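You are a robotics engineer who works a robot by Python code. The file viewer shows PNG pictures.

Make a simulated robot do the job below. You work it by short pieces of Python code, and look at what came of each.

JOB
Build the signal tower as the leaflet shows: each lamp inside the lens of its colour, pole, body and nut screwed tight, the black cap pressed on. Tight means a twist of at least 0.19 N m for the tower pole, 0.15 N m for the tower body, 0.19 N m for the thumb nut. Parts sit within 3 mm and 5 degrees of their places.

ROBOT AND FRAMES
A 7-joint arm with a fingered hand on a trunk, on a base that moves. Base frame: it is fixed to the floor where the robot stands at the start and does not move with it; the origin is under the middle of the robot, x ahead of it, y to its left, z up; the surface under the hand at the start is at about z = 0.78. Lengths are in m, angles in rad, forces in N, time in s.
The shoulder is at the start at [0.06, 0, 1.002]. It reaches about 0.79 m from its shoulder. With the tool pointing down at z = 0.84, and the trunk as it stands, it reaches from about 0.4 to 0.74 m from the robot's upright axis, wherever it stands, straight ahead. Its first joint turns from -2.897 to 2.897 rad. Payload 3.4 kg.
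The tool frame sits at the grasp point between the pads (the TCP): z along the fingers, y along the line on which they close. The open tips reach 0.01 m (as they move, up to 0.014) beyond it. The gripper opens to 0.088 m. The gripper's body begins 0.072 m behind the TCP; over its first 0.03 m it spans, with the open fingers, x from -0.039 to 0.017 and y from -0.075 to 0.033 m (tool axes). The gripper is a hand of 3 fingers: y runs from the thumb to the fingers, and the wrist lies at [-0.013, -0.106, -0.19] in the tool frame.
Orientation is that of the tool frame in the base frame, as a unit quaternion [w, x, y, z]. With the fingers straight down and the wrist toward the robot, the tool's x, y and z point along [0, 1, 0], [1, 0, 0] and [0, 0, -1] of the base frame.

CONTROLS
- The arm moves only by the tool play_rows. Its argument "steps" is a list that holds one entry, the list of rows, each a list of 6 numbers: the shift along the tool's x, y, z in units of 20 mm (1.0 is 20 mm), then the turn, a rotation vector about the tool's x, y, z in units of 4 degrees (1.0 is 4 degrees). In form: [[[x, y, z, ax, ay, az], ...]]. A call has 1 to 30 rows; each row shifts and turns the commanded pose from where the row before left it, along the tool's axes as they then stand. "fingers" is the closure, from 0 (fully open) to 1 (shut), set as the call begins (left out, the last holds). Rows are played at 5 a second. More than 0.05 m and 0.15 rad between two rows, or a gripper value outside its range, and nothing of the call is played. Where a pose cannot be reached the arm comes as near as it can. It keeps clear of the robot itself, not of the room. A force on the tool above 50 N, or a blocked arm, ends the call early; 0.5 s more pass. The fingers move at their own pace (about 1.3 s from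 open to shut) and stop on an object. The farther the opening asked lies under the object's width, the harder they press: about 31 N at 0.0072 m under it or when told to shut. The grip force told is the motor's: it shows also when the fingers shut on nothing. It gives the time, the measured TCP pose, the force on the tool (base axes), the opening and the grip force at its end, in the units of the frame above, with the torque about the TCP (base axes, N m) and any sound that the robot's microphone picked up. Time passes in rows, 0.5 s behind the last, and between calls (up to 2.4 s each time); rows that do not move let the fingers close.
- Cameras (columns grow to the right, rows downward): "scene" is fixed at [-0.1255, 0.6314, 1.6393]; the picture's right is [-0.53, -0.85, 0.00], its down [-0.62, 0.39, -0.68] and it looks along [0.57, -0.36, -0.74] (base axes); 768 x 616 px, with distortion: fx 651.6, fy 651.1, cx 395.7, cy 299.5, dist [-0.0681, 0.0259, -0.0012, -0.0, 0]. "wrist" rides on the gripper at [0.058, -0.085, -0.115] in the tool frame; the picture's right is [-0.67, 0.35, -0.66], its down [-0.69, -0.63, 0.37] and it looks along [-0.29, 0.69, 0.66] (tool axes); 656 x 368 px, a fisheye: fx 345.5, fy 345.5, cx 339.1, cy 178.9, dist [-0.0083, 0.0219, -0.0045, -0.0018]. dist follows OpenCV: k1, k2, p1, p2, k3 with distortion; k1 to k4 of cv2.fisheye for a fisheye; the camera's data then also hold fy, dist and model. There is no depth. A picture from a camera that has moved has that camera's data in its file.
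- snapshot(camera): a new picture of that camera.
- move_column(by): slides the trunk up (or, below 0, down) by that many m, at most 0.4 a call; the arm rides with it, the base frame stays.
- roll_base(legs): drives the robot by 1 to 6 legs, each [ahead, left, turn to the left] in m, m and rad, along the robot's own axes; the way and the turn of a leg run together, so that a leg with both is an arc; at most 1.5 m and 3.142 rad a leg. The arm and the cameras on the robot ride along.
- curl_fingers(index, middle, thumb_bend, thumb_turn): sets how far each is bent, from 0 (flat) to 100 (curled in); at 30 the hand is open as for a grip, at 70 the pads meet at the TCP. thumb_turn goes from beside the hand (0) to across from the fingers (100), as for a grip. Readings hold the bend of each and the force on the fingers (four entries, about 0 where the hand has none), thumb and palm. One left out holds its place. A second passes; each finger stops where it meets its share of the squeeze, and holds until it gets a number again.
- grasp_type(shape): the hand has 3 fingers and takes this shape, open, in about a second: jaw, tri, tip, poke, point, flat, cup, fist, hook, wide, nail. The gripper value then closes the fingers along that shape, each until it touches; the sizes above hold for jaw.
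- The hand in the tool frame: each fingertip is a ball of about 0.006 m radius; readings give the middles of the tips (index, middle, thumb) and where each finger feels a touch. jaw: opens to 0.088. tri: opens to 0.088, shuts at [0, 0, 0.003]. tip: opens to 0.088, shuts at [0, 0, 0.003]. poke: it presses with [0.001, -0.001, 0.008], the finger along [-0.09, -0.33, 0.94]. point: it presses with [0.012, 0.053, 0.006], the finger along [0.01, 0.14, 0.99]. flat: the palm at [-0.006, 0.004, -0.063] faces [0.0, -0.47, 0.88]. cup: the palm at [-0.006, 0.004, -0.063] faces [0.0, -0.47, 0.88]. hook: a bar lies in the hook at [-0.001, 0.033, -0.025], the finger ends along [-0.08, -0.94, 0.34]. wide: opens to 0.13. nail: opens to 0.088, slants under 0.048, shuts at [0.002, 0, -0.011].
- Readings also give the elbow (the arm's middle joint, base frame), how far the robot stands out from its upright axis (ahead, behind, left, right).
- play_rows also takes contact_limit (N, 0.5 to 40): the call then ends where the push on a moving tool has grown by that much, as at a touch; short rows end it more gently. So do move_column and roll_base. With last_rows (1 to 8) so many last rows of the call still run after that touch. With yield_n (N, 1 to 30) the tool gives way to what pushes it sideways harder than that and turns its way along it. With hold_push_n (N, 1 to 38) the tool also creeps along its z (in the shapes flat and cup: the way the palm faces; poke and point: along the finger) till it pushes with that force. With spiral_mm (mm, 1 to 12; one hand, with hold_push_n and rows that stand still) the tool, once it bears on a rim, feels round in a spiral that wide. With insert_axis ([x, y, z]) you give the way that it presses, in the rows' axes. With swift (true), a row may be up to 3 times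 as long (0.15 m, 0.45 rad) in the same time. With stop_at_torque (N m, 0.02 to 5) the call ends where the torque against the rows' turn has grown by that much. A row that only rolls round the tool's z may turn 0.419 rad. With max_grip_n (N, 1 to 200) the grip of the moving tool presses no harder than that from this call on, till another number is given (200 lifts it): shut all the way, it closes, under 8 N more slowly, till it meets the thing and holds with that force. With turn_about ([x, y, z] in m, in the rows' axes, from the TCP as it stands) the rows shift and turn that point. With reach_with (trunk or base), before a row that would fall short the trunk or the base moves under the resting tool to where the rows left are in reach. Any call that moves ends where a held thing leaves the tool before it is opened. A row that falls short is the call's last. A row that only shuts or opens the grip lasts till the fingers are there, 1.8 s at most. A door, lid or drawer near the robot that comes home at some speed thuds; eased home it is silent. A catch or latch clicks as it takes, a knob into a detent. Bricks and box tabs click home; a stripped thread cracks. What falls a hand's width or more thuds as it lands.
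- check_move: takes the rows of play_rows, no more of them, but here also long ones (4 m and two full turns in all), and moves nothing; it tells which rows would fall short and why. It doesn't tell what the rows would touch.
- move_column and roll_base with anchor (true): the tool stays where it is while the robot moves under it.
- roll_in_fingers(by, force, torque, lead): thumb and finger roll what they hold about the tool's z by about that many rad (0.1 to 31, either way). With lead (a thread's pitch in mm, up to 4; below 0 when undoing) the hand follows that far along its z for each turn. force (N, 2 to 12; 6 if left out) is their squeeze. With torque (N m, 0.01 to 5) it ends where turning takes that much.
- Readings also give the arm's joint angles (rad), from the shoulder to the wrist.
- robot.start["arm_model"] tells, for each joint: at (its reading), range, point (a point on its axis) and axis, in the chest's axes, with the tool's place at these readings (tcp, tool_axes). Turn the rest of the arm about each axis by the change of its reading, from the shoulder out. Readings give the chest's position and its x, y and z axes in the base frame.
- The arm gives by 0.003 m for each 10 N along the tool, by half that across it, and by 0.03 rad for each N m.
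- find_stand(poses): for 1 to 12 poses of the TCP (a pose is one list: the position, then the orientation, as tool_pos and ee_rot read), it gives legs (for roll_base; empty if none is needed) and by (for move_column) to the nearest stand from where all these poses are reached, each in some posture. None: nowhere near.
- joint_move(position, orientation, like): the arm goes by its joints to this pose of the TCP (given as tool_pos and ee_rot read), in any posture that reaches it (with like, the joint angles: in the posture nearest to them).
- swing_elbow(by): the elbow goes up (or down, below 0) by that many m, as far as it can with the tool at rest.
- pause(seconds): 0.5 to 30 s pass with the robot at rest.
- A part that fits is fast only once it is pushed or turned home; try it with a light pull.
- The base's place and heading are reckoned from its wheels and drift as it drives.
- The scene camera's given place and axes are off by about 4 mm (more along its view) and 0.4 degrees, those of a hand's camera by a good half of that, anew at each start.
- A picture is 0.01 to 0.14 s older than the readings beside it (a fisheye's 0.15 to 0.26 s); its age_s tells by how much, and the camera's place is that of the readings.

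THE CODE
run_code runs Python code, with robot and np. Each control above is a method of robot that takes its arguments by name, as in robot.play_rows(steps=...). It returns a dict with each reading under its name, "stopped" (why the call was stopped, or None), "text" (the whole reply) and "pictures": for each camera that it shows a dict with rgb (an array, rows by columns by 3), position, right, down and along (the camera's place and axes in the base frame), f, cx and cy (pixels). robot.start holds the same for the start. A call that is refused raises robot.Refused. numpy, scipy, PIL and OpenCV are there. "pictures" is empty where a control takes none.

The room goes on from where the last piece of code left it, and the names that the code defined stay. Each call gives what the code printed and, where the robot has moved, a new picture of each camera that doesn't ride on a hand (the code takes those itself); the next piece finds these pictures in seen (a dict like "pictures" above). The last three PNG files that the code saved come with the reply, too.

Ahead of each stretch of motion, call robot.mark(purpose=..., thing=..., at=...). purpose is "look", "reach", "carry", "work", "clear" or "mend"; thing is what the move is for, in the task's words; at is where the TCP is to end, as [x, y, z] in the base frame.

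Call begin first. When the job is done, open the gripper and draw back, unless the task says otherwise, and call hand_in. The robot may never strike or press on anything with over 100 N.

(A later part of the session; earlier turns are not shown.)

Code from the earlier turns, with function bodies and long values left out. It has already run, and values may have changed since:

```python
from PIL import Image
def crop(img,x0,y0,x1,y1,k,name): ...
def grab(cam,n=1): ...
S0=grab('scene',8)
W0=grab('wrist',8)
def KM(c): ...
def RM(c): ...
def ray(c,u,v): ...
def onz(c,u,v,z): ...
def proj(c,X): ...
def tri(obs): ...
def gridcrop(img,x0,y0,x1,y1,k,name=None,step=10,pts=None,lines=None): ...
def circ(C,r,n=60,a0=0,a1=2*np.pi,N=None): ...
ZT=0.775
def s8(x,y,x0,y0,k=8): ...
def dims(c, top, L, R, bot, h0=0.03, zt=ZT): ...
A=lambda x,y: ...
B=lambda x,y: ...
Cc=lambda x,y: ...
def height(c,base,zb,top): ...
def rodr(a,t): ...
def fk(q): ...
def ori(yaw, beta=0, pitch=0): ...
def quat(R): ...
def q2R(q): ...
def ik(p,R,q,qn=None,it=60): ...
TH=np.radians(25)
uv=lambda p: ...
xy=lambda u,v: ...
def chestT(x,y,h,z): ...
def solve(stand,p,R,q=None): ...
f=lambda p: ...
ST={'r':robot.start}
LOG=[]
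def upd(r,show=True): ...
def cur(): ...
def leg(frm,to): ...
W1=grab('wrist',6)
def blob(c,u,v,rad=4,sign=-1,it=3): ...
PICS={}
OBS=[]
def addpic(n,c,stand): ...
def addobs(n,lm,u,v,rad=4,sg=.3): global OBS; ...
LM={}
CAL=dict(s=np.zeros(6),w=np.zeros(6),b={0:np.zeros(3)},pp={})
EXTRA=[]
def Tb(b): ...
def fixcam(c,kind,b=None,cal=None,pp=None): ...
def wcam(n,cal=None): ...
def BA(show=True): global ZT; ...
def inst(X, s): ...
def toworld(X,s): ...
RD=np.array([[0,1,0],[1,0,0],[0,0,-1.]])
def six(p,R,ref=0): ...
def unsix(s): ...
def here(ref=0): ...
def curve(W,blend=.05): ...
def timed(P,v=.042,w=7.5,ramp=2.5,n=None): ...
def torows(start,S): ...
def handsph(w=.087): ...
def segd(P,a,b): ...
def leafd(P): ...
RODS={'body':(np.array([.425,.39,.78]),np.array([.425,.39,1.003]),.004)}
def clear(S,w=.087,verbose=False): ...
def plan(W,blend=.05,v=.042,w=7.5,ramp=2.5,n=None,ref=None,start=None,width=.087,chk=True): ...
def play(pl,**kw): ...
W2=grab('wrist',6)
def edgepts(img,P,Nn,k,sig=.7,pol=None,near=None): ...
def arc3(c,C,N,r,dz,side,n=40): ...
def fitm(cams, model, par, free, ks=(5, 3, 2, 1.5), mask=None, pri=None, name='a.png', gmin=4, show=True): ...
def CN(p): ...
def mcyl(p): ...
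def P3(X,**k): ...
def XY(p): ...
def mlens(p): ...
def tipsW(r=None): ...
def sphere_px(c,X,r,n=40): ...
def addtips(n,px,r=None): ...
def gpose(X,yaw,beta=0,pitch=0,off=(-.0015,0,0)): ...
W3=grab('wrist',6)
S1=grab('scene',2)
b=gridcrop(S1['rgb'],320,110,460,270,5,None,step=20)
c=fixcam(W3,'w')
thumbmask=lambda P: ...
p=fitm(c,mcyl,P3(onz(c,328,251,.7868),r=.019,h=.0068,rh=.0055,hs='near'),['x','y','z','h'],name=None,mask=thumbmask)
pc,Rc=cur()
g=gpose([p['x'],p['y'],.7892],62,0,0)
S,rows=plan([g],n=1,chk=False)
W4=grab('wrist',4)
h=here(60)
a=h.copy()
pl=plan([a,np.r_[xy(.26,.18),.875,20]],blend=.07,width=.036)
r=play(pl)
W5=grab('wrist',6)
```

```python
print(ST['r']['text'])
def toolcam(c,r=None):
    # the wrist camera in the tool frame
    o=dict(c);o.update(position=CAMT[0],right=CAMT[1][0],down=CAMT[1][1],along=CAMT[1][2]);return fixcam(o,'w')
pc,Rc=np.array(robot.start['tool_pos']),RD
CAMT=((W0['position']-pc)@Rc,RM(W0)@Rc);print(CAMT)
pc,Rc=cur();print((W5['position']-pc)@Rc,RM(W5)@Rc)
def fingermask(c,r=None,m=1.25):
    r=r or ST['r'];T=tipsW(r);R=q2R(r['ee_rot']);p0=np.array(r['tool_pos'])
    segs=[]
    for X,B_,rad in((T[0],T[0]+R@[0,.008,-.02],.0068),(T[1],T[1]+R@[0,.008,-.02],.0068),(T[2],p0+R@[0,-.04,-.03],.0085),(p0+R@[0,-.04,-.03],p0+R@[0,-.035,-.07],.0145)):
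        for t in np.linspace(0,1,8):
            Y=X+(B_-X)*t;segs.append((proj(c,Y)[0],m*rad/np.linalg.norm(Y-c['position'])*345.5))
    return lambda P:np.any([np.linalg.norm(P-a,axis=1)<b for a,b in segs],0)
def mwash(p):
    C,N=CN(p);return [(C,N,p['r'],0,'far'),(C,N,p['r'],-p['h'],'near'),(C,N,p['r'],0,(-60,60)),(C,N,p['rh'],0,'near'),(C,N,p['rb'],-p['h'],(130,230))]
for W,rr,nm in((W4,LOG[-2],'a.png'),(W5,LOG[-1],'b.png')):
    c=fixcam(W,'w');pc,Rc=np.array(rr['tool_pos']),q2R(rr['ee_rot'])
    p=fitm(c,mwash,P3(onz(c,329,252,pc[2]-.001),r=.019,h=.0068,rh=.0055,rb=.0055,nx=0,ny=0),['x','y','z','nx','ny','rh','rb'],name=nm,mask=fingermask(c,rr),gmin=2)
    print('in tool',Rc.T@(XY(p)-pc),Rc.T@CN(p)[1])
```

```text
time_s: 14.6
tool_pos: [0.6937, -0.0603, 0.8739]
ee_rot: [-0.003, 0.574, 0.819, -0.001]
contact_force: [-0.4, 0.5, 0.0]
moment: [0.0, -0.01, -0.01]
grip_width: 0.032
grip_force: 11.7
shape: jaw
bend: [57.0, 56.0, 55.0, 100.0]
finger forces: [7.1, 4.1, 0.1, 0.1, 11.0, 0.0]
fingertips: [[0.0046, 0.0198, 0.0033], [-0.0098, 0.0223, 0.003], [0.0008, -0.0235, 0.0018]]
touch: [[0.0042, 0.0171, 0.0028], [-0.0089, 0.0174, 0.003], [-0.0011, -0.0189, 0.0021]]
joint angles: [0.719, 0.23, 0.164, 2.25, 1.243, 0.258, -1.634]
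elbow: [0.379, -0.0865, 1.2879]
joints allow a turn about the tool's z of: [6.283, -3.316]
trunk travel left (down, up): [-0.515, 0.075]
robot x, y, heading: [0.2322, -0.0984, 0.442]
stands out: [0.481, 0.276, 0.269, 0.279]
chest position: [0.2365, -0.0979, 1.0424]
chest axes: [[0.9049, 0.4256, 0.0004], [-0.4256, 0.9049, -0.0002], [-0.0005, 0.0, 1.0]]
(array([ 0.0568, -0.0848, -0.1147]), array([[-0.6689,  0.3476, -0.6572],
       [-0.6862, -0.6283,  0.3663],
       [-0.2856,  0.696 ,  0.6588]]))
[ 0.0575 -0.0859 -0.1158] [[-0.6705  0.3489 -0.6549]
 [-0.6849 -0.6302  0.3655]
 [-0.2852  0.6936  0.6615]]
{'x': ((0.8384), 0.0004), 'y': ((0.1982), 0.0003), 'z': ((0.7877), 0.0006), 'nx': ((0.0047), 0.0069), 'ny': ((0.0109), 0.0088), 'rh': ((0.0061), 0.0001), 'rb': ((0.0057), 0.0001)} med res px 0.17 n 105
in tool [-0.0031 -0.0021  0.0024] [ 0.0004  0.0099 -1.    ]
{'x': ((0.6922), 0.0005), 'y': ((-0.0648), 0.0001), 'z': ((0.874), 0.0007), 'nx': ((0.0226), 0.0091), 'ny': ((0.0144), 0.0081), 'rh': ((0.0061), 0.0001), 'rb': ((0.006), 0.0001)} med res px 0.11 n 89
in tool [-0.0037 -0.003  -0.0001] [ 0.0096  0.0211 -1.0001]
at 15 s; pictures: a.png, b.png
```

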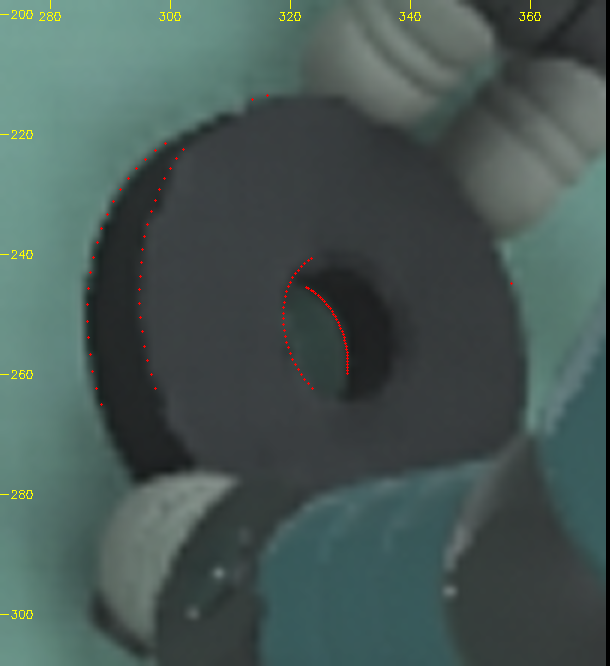

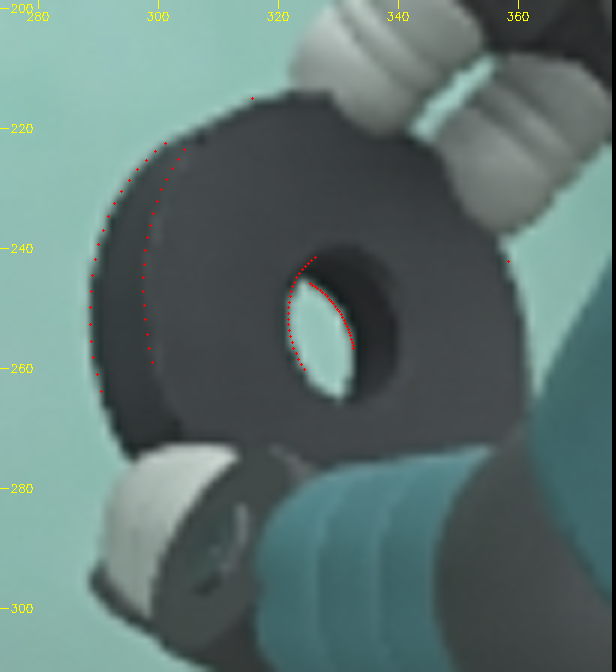

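```python
def grab(cam,n=6):
    acc=[]
    for i in range(n):
        r=robot.snapshot(camera=cam);p=r['pictures'][cam]; acc.append(p['rgb'].astype(float))
    p=dict(p); p['rgb']=np.mean(acc,0).round().astype(np.uint8); p['r']={k:v for k,v in r.items() if k!='pictures'}
    return p
t=grab('wrist',1);print(t['r'].keys());print(t['r']['text'][:300]);print(t['position'],W5['position'])
b0=np.array(ST['r']['robot x, y, heading']);bM=np.r_[xy(-.28,.62),TH]
robot.mark(purpose='carry',thing='black washer',at=[.475,.157,.795])
r=upd(robot.roll_base(legs=[leg(b0,bM)]));STAND=2;print(r['robot x, y, heading'],bM)
W6=grab('wrist',6);addpic('W6',W6,2)
gridcrop(W6['rgb'],0,0,656,368,2,'b.png',step=40,pts=proj(wcam('W6'),list(LM.values())))
```

```text
dict_keys(['stopped', 'text', 'taken'])
taken
[ 0.594  -0.0358  0.9904] [ 0.594  -0.0358  0.9904]
t 16.9 p [0.4802, 0.1467, 0.8741] yaw 19.4 up [ 0.004 -0.005 -1.   ] F [0.5, 0.3, -0.1] M [0.02, -0.02, 0.0] w 0.0303 12.0 stop None
[0.0241, 0.1131, 0.43] [0.0192 0.1106 0.4363]
at 17 s; pictures: scene, b.png
```

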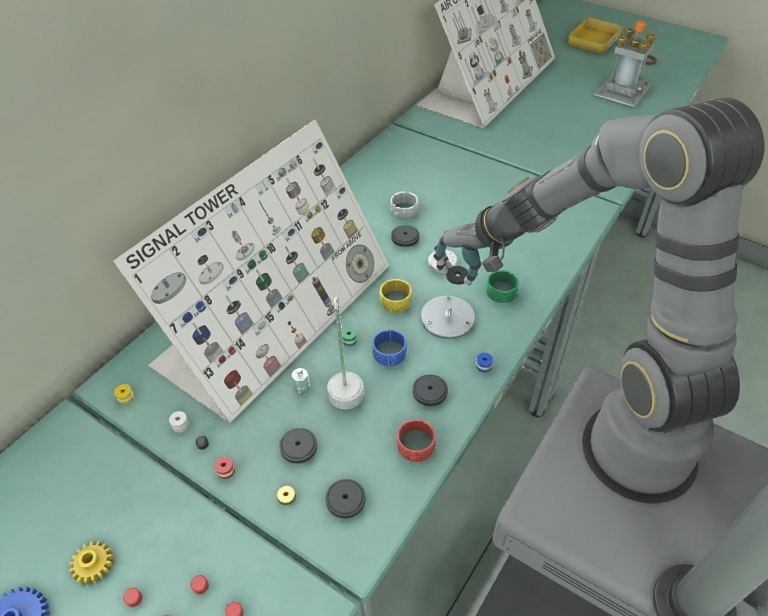

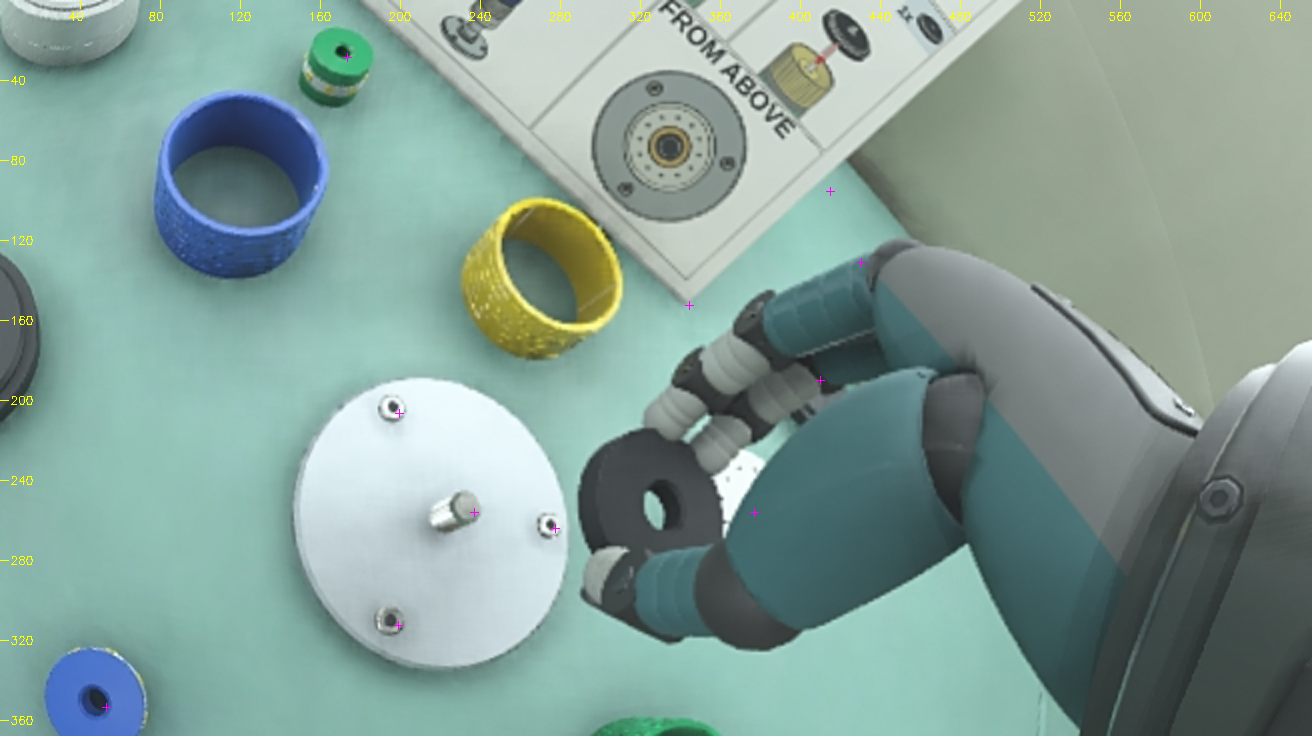

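```python
print(ST['r']['text'])
for W,rr in((W0,LOG and robot.start),(W1,LOG[1]),(W2,LOG[2]),(W3,LOG[4]),(W4,LOG[5]),(W5,LOG[6]),(W6,LOG[7])):
    pc,Rc=np.array(rr['tool_pos']),q2R(rr['ee_rot']);print((W['position']-pc)@Rc,(RM(W)@Rc).ravel()[[0,1,2,5]])
for lm,(u,v) in dict(s1=(196.3,203),s2=(275,262),s3=(195,309.5)).items(): addobs('W6',lm,u,v,3.5,.5)
addobs('W6','glamp',171.5,25.5,6);addobs('W6','lf2',343.7,151,0,.8);addobs('W6','blamp',47.5,349.7,0,.7)
addobs('W5','discA',127.3,55,7);addobs('W5','lf2',38,12.5,0,.8)
gridcrop(W6['rgb'],140,180,300,340,7,'a.png',step=10,pts=[o[2:4] for o in OBS if o[0]=='W6'])
gridcrop(W5['rgb'],80,20,280,130,7,'b.png',step=10)
```

```text
time_s: 16.9
tool_pos: [0.4802, 0.1467, 0.8741]
ee_rot: [-0.003, 0.578, 0.816, -0.001]
contact_force: [0.5, 0.3, -0.1]
moment: [0.02, -0.02, 0.0]
grip_width: 0.0303
grip_force: 12.0
shape: jaw
bend: [57.0, 55.0, 57.0, 100.0]
finger forces: [6.5, 4.5, 0.1, 0.1, 11.1, 0.0]
fingertips: [[0.0046, 0.0198, 0.0033], [-0.0092, 0.0213, 0.0026], [-0.0008, -0.0229, 0.001]]
touch: [[0.0045, 0.0166, 0.0033], [-0.0092, 0.0181, 0.0025], [-0.0011, -0.0188, 0.002]]
joint angles: [0.716, 0.23, 0.164, 2.248, 1.236, 0.258, -1.627]
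elbow: [0.1692, 0.1185, 1.2868]
trunk travel left (down, up): [-0.515, 0.075]
robot x, y, heading: [0.0241, 0.1131, 0.43]
stands out: [0.481, 0.264, 0.274, 0.272]
chest position: [0.0216, 0.1142, 1.0419]
chest axes: [[0.9093, 0.4161, 0.0005], [-0.4161, 0.9093, -0.0004], [-0.0006, 0.0002, 1.0]]
[ 0.0568 -0.0848 -0.1147] [-0.6689  0.3476 -0.6572  0.3663]
[ 0.0564 -0.0858 -0.1156] [-0.6695  0.3492 -0.6556  0.3647]
[ 0.0577 -0.0852 -0.1162] [-0.6708  0.3487 -0.6543  0.3671]
[ 0.0586 -0.087  -0.116 ] [-0.6708  0.3485 -0.6547  0.3652]
[ 0.0577 -0.0856 -0.1148] [-0.6698  0.3477 -0.6561  0.3651]
[ 0.0575 -0.0859 -0.1158] [-0.6705  0.3489 -0.6549  0.3655]
[ 0.057  -0.0858 -0.1165] [-0.6701  0.3478 -0.6559  0.3648]
at 17 s; pictures: a.png, b.png
```

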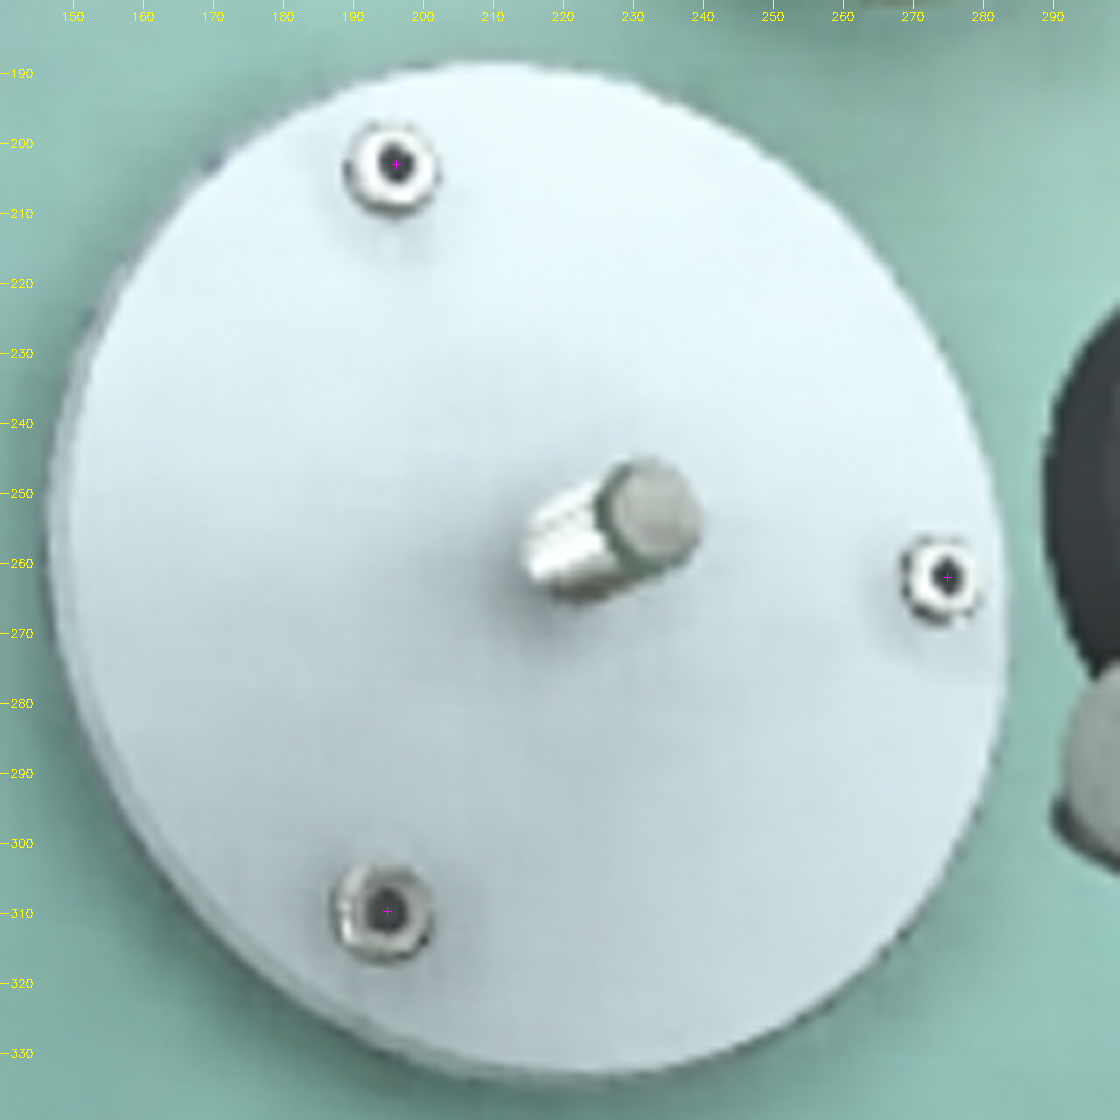

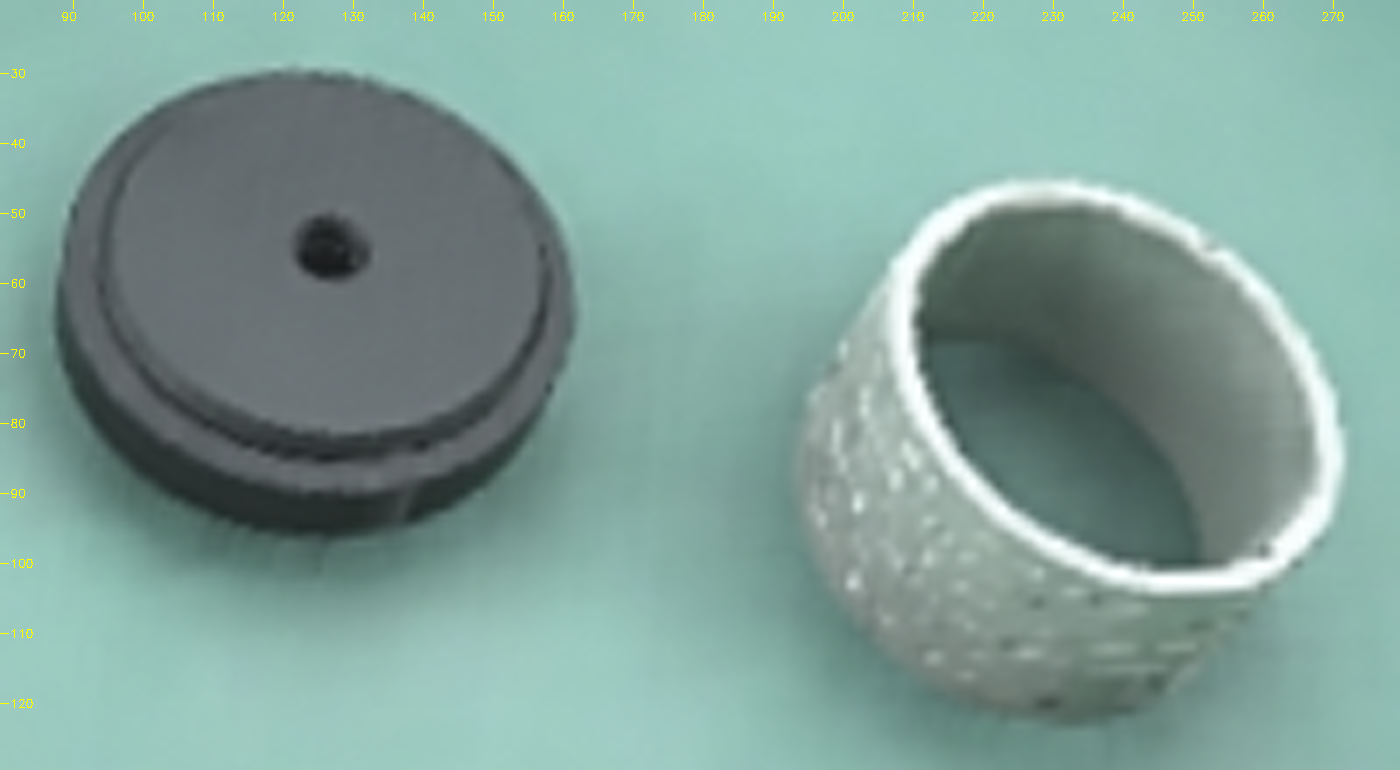

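```python
addobs('W6','stud',232.6,252.4,0,.4)
addobs('W3','washer',*proj(fixcam(W3,'w'),[0.8378,0.2014,0.7885])[0],0,.6)
EXTRA[1:]=[lambda zt,cal,L:[(zt-.780)/.0007]]
BA()
for k in('stud','s1','s2','s3','washer','discA','glamp','blamp'):print(k,LM[k],inst(LM[k],2))
print('mean screws',inst((LM['s1']+LM['s2']+LM['s3'])/3,2))
c=fixcam(W6,'w')
p=fitm(c,mcyl,P3(inst(LM['stud'],2)*[1,1,0]+[0,0,.786],r=.047,h=.005),['x','y','r','h'],name='a.png')
def mdisc(p):
    C,N=CN(p);return [(C,N,p['r'],-p['hs'],'far'),(C,N,p['r'],-p['h'],(-70,70)),(C,N,p['r'],-p['hs'],(-60,60)),(C,N,p['rs'],0,(-60,60)),(C,N,p['rh'],0,'all')]
c=wcam('W5');p=fitm(c,mdisc,P3(LM['discA'],r=.028,h=.0105,hs=.003,rs=.024,rh=.004),['x','y','r','h','hs','rs','rh'],name='b.png',ks=(2,1.5,1.2))
p=fitm(c,mlens,P3(onz(c,239,74.5,ZT+.0275),r=.028,ri=.025,h=.0275),['x','y','r','ri','h'],name=None,ks=(3,2,1.5));LM['wlens2']=XY(p)
```

```text
cost 19.7 n 50 ZT 0.7801 +- 0.0006
s [-0.0021 -0.0046 -0.0024  0.0028 -0.0064  0.0029] 
w [-0.0023 -0.0018 -0.001  -0.0013 -0.0024  0.0022] [0.0004 0.0005 0.0009 0.0019 0.0019 0.0022] 
b {0: array([0., 0., 0.]), 1: array([ 0.0012, -0.0008, -0.0013]), 2: array([ 0.0013, -0.0023, -0.0002])}
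stud [0.4741 0.1602 0.8045] [0.4728 0.1625 0.8045]
s1 [0.4777 0.1982 0.7889] [0.4764 0.2005 0.7889]
s2 [0.5052 0.1379 0.7889] [0.5039 0.1402 0.7889]
s3 [0.439  0.1439 0.7892] [0.4376 0.1462 0.7892]
washer [0.841  0.202  0.7863] [0.8396 0.2044 0.7863]
discA [0.6906 0.1111 0.7916] [0.6893 0.1134 0.7916]
glamp [0.5217 0.3318 0.7979] [0.5203 0.3341 0.7979]
blamp [0.3552 0.1707 0.7978] [0.3538 0.1729 0.7978]
mean screws [0.4726 0.1623 0.789 ]
{'x': ((0.4729), 0.0001), 'y': ((0.1622), 0.0001), 'r': ((0.0473), 0.0001), 'h': ((0.008), 0.0007)} med res px 0.17 n 80
code13:16: RuntimeWarning: invalid value encountered in arccos
  t=np.degrees(np.arccos(min(r/D,1)))
{'x': ((0.6908), 0.0), 'y': ((0.1113), 0.0001), 'r': ((0.028), 0.0), 'h': ((0.0111), 0.0001), 'hs': ((0.0033), 0.0001), 'rs': ((0.0233), 0.0001), 'rh': ((0.004), 0.0001)} med res px 0.08 n 200
{'x': ((0.7625), 0.0001), 'y': ((0.065), 0.0001), 'r': ((0.0281), 0.0001), 'ri': ((0.0247), 0.0001), 'h': ((0.0267), 0.0002)} med res px 0.15 n 114
at 17 s; pictures: a.png, b.png
```

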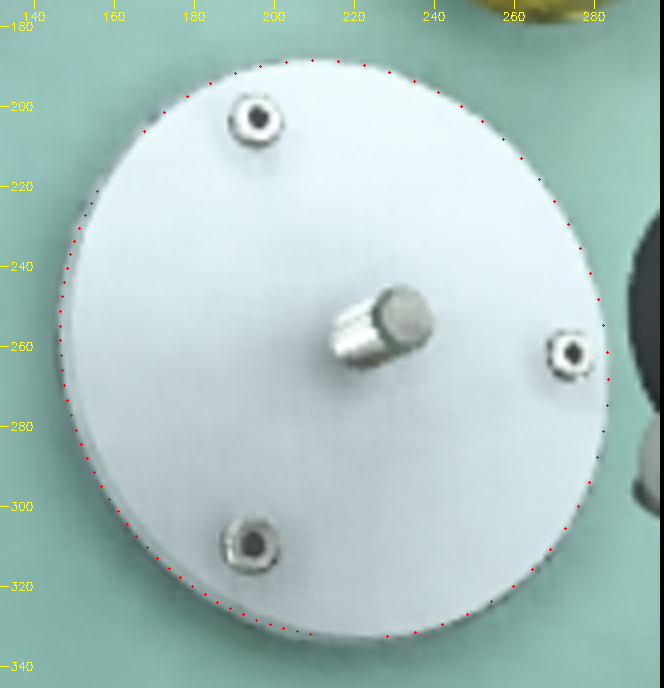

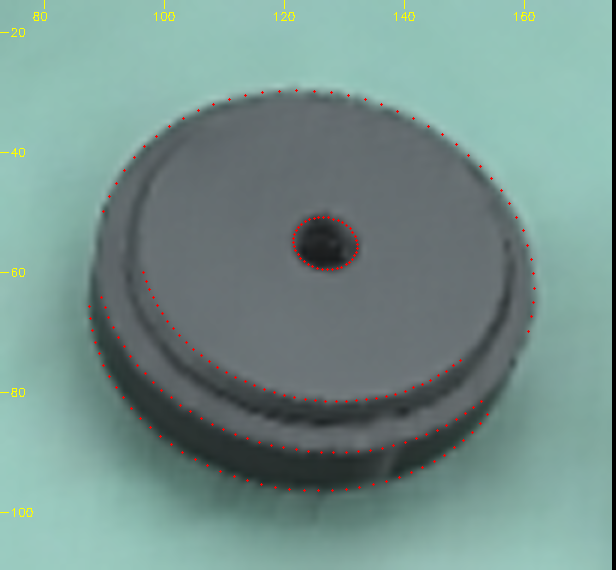

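```python
CAMOFF=np.array([.0574,-.0857,-.1157]);CAMR=np.array([[-0.6701,0.3483,-0.6555],[-0.6853,-0.6295,0.3654],[-0.2853,0.6945,0.6606]])
u_,_,vt=np.linalg.svd(CAMR);CAMR=u_@vt
def camtool(W):
    R=RM(W).T@CAMR;u_,_,vt=np.linalg.svd(R);R=u_@vt;return W['position']-R@CAMOFF,R
def look(name=None,n=6):
    W=grab('wrist',n);W['r']=ST['r'];ST['W']=W
    if name:addpic(name,W,STAND)
    return W,fixcam(W,'w')
def cur():
    W=ST.get('W')
    if W is not None and W['r'] is ST['r']:return camtool(W)
    return np.array(ST['r']['tool_pos']),q2R(ST['r']['ee_rot'])
W,c=look();pc,Rc=cur();print(pc,ST['r']['tool_pos'])
fm=fingermask(c,m=1.0)
p=fitm(c,mwash,P3(onz(c,331,252,pc[2]),r=.0191,h=.0066,rh=.006,rb=.0058,nx=0,ny=0),['x','y','z','nx','ny','rh','rb'],mask=lambda P:fm(P)|(P[:,0]>356)&(P[:,1]<262)&(P[:,1]>225)&False,gmin=2,pri=dict(nx=.01,ny=.01))
off=Rc.T@(XY(p)-pc);print('in tool',off)
stud=inst(LM['stud'],2)
g=gpose([stud[0],stud[1],stud[2]+.0066+.007],15,off=off);print(g)
play(plan([g],v=.025,width=.036))
W,c=look('W7');gridcrop(W['rgb'],220,150,420,350,6,'b.png',step=20,pts=proj(c,[stud]+[inst(LM[k],2) for k in('s1','s2','s3')]))
```

```text
[0.4801 0.146  0.8748] [0.4802, 0.1467, 0.8741]
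{'x': ((0.4811), 0.0004), 'y': ((0.1412), 0.0001), 'z': ((0.8721), 0.0005), 'nx': ((0.007), 0.006), 'ny': ((-0.0159), 0.0058), 'rh': ((0.0058), 0.0001), 'rb': ((0.0057), 0.0001)} med res px 0.14 n 133
in tool [-0.0049 -0.0006  0.0027]
[ 0.4721  0.1673  0.8208 15.      0.      0.    ]
clear {'leaf': (0.127, 4, 5), 'wall': (0.392, 3, 5), 'body': (0.168, 4, 10)} ikerr 0.0000 q [ 0.44  0.37 -0.03  2.31  2.27  0.24 -2.52]
5 rows; every row is in reach
fingertips at the last pose, as now bent (base frame): [[0.49, 0.178, 0.818], [0.496, 0.165, 0.818], [0.45, 0.161, 0.819]]
t 18.5 p [0.4729, 0.1676, 0.8199] yaw 15.0 up [-0.002  0.001 -1.   ] F [0.0, 0.3, 0.2] M [0.02, -0.04, 0.04] w 0.0306 12.3 stop None
  err [ 0.0008  0.0003 -0.0009 -0.0463 -0.0909 -0.0698]
at 19 s; pictures: scene, a.png, b.png
```

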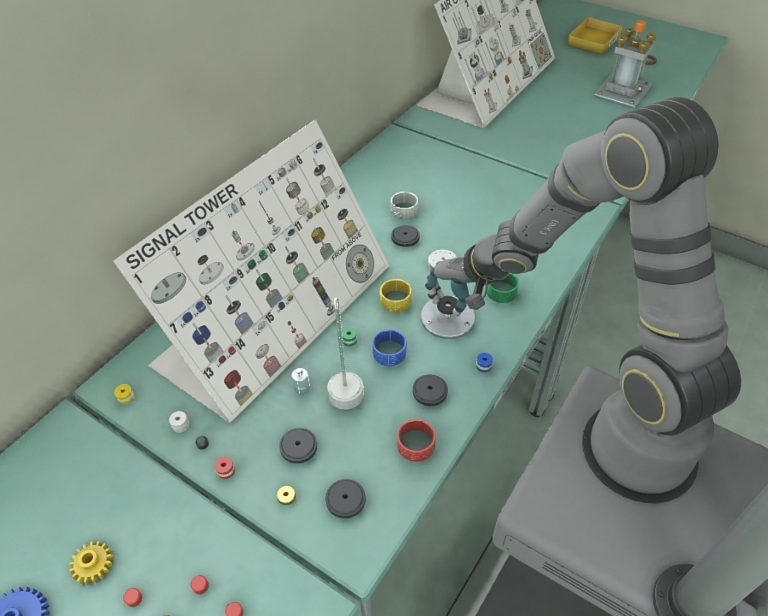

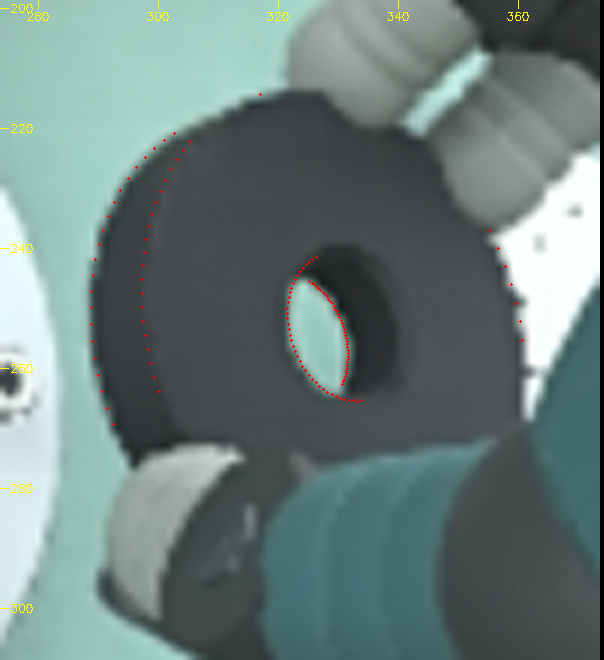

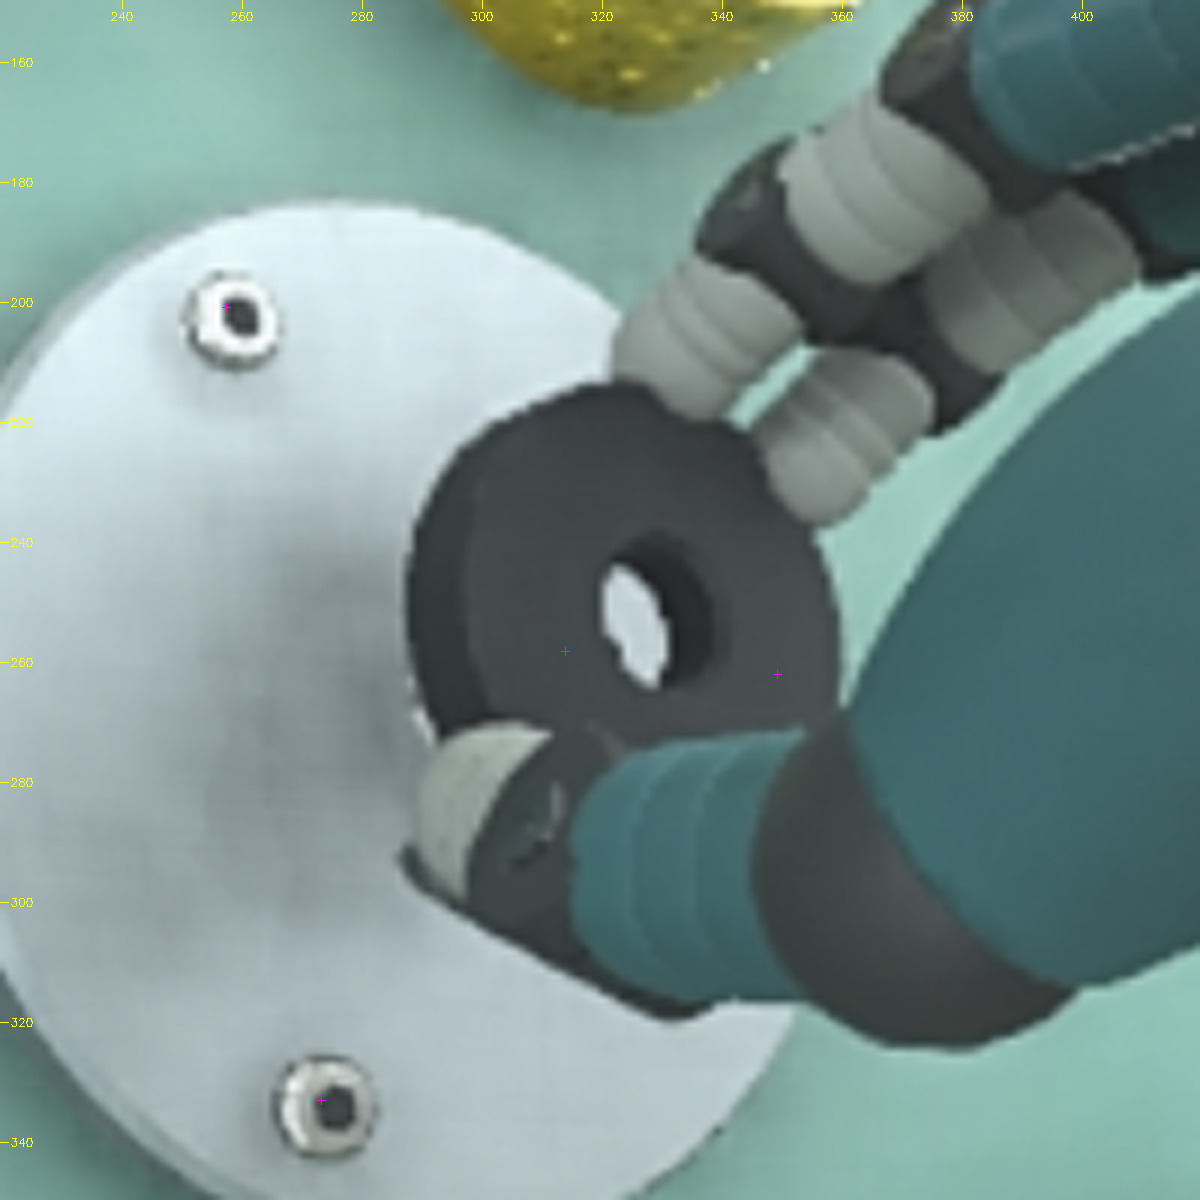

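```python
addobs('W7','s1',260,202.3,5,.5);addobs('W7','s3',275.3,334,5,.5)
BA()
def wc(n):  # calibrated camera of picture n in its own stand's frame
    return fixcam(PICS[n][0],'w',pp=CAL['pp'].get(n))
c=wc('W7');pc,Rc=cur();fm=fingermask(c,m=1.0)
stud=inst(LM['stud'],2);print('stud',stud,inst((LM['s1']+LM['s2']+LM['s3'])/3,2))
pp=fitm(c,mcyl,P3([stud[0],stud[1],.786],r=.0473,h=.006),['x','y','z'],mask=lambda P:(P[:,0]>320)&(P[:,1]<322),name='b.png')
p=fitm(c,mwash,P3(onz(c,330,252,pc[2]-.003),r=.0191,h=.0066,rh=.0058,rb=.0057,nx=0,ny=0),['x','y','z','nx','ny','rh','rb'],mask=fm,gmin=2,pri=dict(nx=.01,ny=.01,z=.0007))
print(Rc.T@(XY(p)-pc),ST['r']['touch'],'delta',stud-XY(p))
```

```text
cost 21.5 n 52 ZT 0.7803 +- 0.0006
s [-0.002  -0.0047 -0.0017  0.0028 -0.0061  0.0024] 
w [-0.0024 -0.0018 -0.0011 -0.0014 -0.002   0.0018] [0.0004 0.0005 0.0009 0.0019 0.0019 0.0021] 
b {0: array([0., 0., 0.]), 1: array([ 0.0011, -0.0009, -0.0012]), 2: array([ 0.0011, -0.0019,  0.0001])}
stud [0.4728 0.1619 0.8047] [0.4726 0.1616 0.7894]
{'x': ((0.4737), 0.0001), 'y': ((0.161), 0.0001), 'z': ((0.7851), 0.0001)} med res px 0.27 n 60
{'x': ((0.4728), 0.0004), 'y': ((0.163), 0.0001), 'z': ((0.8169), 0.0004), 'nx': ((0.0109), 0.0067), 'ny': ((-0.0144), 0.0059), 'rh': ((0.0061), 0.0001), 'rb': ((0.0058), 0.0001)} med res px 0.17 n 132
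[-0.0036 -0.0009  0.0026] [[0.0046, 0.0162, 0.0034], [-0.0086, 0.0187, 0.0027], [0.0004, -0.0196, 0.0015]] delta [ 0.     -0.0011 -0.0123]
at 19 s; pictures: b.png, a.png
```

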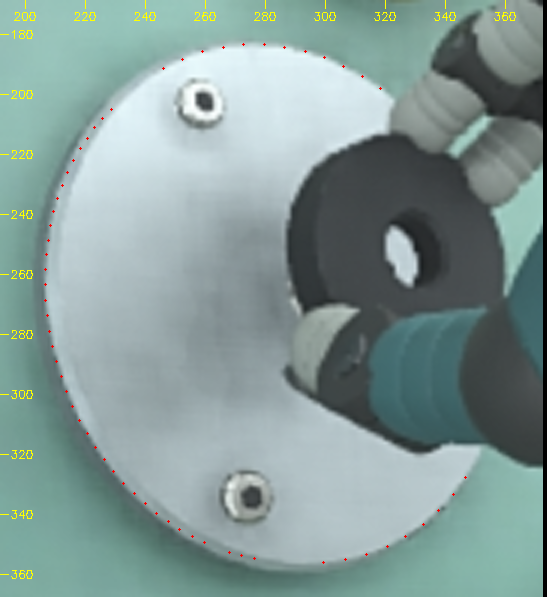

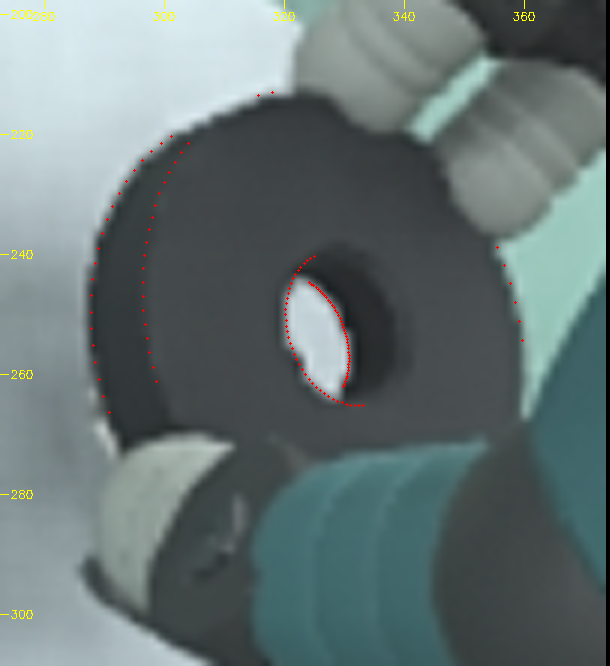

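```python
h=here(15);a=h+[0,-.0011,-.004,0,0,0];b=a.copy();b[2]=.792
r=play(plan([a,b],blend=.002,v=.005,chk=False),contact_limit=4)
print(r.get('touch'),r['finger forces'])
W,c=look();gridcrop(W['rgb'],220,150,420,350,5,'b.png',step=20)
```

```text
t 20.9 p [0.4728, 0.1678, 0.7972] yaw 15.0 up [-0.     0.003 -1.   ] F [0.6, -0.1, 0.6] M [0.0, 0.01, -0.02] w 0.0309 12.0 stop stopped in row 9: the force on the tool changed by as much as was asked; the commanded pose now lies on the row's line, as far along as the tool got
  err [ 0.0001  0.0022  0.0052 -0.0295 -0.0788 -0.0647]
[[0.0038, 0.0166, 0.0038], [-0.0096, 0.0183, 0.0037], [0.0001, -0.0193, 0.0026]] [7.0, 4.8, 0.0, 0.0, 11.5, 0.1]
at 21 s; pictures: scene, b.png
```

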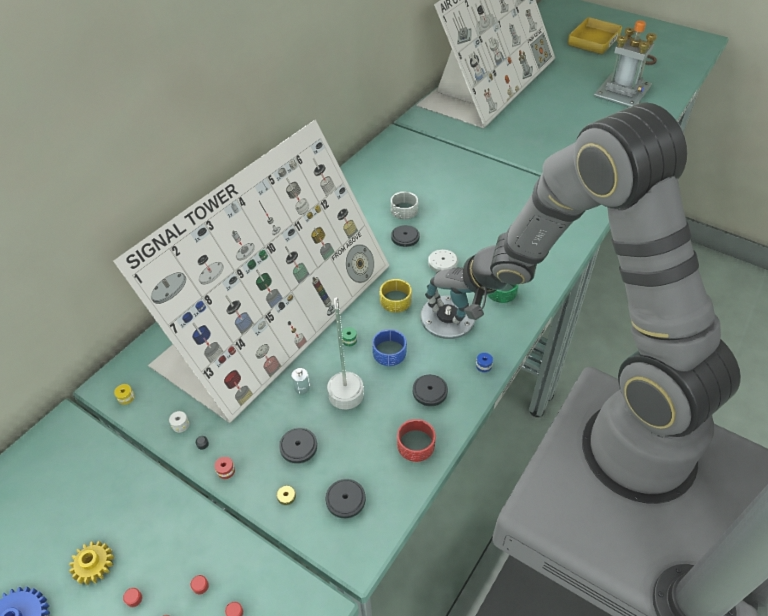

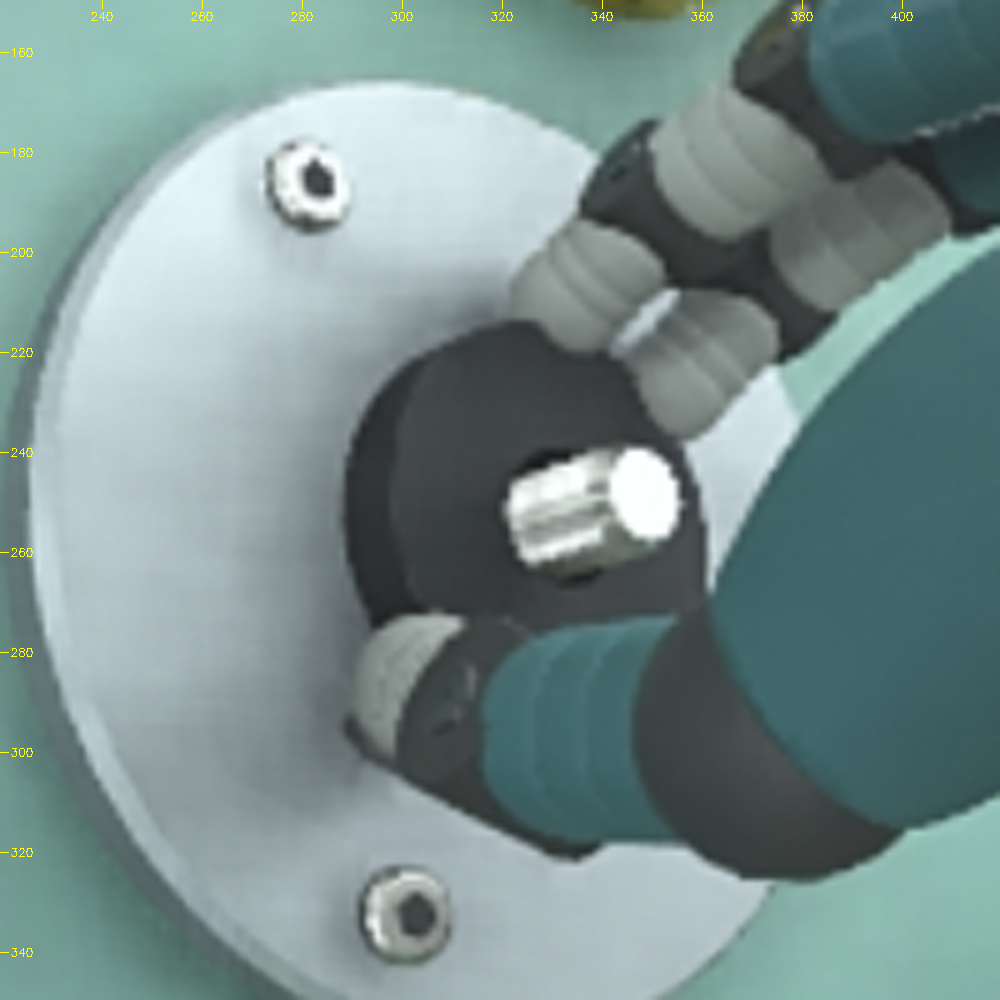

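```python
addpic('W8',W,2);addobs('W8','s1',283.2,185.2,5,.5);addobs('W8','s3',302.3,332.3,5,.5);addobs('W8','stud',348.3,248,0,.5)
BA()
cs=wcam('S0')
POS={}
for n,(px,h) in dict(pole=(A(238,757),.0345),body=(A(600,842),.0254),blens=(A(959,498),.027),rlens=(A(1173,1245),.027),ylens=(B(366,802),.027),glens=(B(1226,733),.027),cap=(Cc(578,424),.013)).items():
    POS[n]=onz(cs,*px,ZT+h);print(n,POS[n],uv(POS[n]))
for n in('glamp','blamp','rlamp','wlamp','ylamp','discA','discB','discC','discD','nut','cover','wlens2'):POS[n]=LM[n].copy();print(n,POS[n],uv(POS[n]))
RODS['body']=(POS['body']*[1,1,0]+[0,0,.78],POS['body']+[0,0,.2],.004)
print(ST['r']['joint angles'],ST['r'].get("joints allow a turn about the tool's z of"),inst(LM['stud'],2))
po=inst(POS['pole'],2);h=here(15);a=h.copy();a[2]=.865
pl=plan([a,np.r_[xy(.235,.56),.885,95],np.r_[xy(.275,.66),.88,120],np.r_[po[:2],.865,120]],blend=.06,width=.046)
clear([np.r_[po[:2],z,120,0,0] for z in np.linspace(.865,.805,4)],.046)
```

```text
cost 25.7 n 55 ZT 0.7805 +- 0.0007
s [-0.002  -0.0055 -0.0007  0.0024 -0.0059  0.0018] 
w [-0.0024 -0.0017 -0.0008 -0.0012 -0.0021  0.0019] [0.0004 0.0005 0.0009 0.0019 0.0018 0.0021] 
b {0: array([0., 0., 0.]), 1: array([ 0.0008, -0.001 , -0.0013]), 2: array([ 0.001 , -0.002 ,  0.0005])}
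pole [0.4755 0.4435 0.815 ] [0.2743 0.7289]
body [0.426  0.3904 0.8059] [0.2069 0.7017]
blens [0.4613 0.2863 0.8075] [0.195  0.5924]
rlens [0.29   0.3453 0.8075] [0.0646 0.7183]
ylens [0.5567 0.2157 0.8075] [0.2516 0.4881]
glens [0.4721 0.0412 0.8075] [0.1012 0.3657]
cap [0.4591 0.6185 0.7935] [0.3333 0.8944]
glamp [0.5213 0.331  0.7983] [0.2683 0.6076]
blamp [0.3553 0.1701 0.7984] [0.0497 0.5319]
rlamp [0.4007 0.6056 0.799 ] [0.275  0.9074]
wlamp [0.5112 0.636  0.799 ] [0.3879 0.8883]
ylamp [0.6067 0.694  0.799 ] [0.499  0.9005]
discA [0.6901 0.1107 0.7919] [0.3281 0.3366]
discB [0.2688 0.4781 0.7907] [0.1015 0.8476]
discC [0.3808 0.4969 0.7907] [0.211  0.8173]
discD [0.36   0.2739 0.7907] [0.0979 0.624 ]
nut [0.3176 0.5471 0.7882] [0.1749 0.8895]
cover [0.5902 0.0894 0.7933] [0.2286 0.3595]
wlens2 [0.7625 0.065  0.8076] [0.3743 0.2645]
[0.337, 0.456, -0.136, 2.295, 2.375, 0.326, -2.602] [6.109, -3.491] [0.4726 0.1617 0.806 ]
clear {'leaf': (0.072, 18, 9), 'wall': (0.243, 17, 0), 'body': (0.039, 18, 2)} ikerr 0.0000 q [-0.    0.89  0.03  1.19  0.68  1.2  -1.94]
19 rows; every row is in reach
fingertips at the last pose, as now bent (base frame): [[0.46, 0.46, 0.862], [0.471, 0.469, 0.862], [0.486, 0.426, 0.863]]
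clear {'leaf': (0.042, 3, 9), 'wall': (0.243, 0, 0), 'body': (0.028, 3, 16)} ikerr 0.0000 q [ 0.02  1.02  0.06  1.18  0.68  1.11 -2.01]
at 21 s; pictures: scene
```

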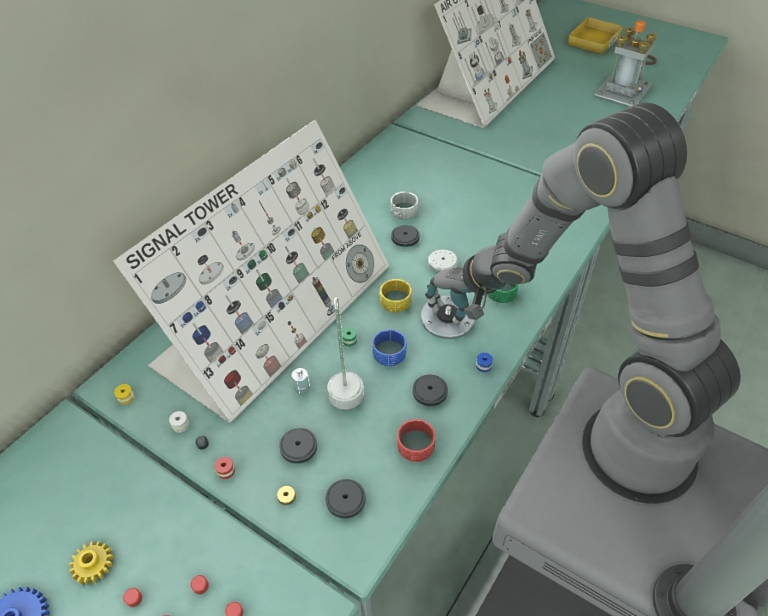

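```python
robot.mark(purpose='reach',thing='tower pole',at=[float(po[0]),float(po[1]),.808])
r=play((pl[0],[[0]*6]+pl[1]),fingers=.48);print(r['joint angles'],r['elbow'],r['fingertips'])
W,c=look('W9');gridcrop(W['rgb'],0,0,656,368,2,'b.png',step=40,pts=proj(c,[inst(v,2) for v in POS.values()]))
gridcrop(W['rgb'],200,200,340,320,8,'a.png',step=10)
```

```text
t 26.3 p [0.4742, 0.4463, 0.8652] yaw 119.9 up [ 0.002  0.001 -1.   ] F [1.3, -0.8, 0.0] M [0.03, -0.01, 0.01] w 0.0451 0.0 stop None
  err [-0.0005  0.0007  0.0002 -0.0929  0.1107 -0.0296]
[0.145, 0.906, 0.271, 1.201, 0.478, 1.145, -1.854] [0.2907, 0.2113, 1.1776] [[0.0048, 0.0281, 0.0034], [-0.009, 0.0288, 0.0031], [-0.0004, -0.0298, 0.0012]]
at 26 s; pictures: scene, b.png, a.png
```

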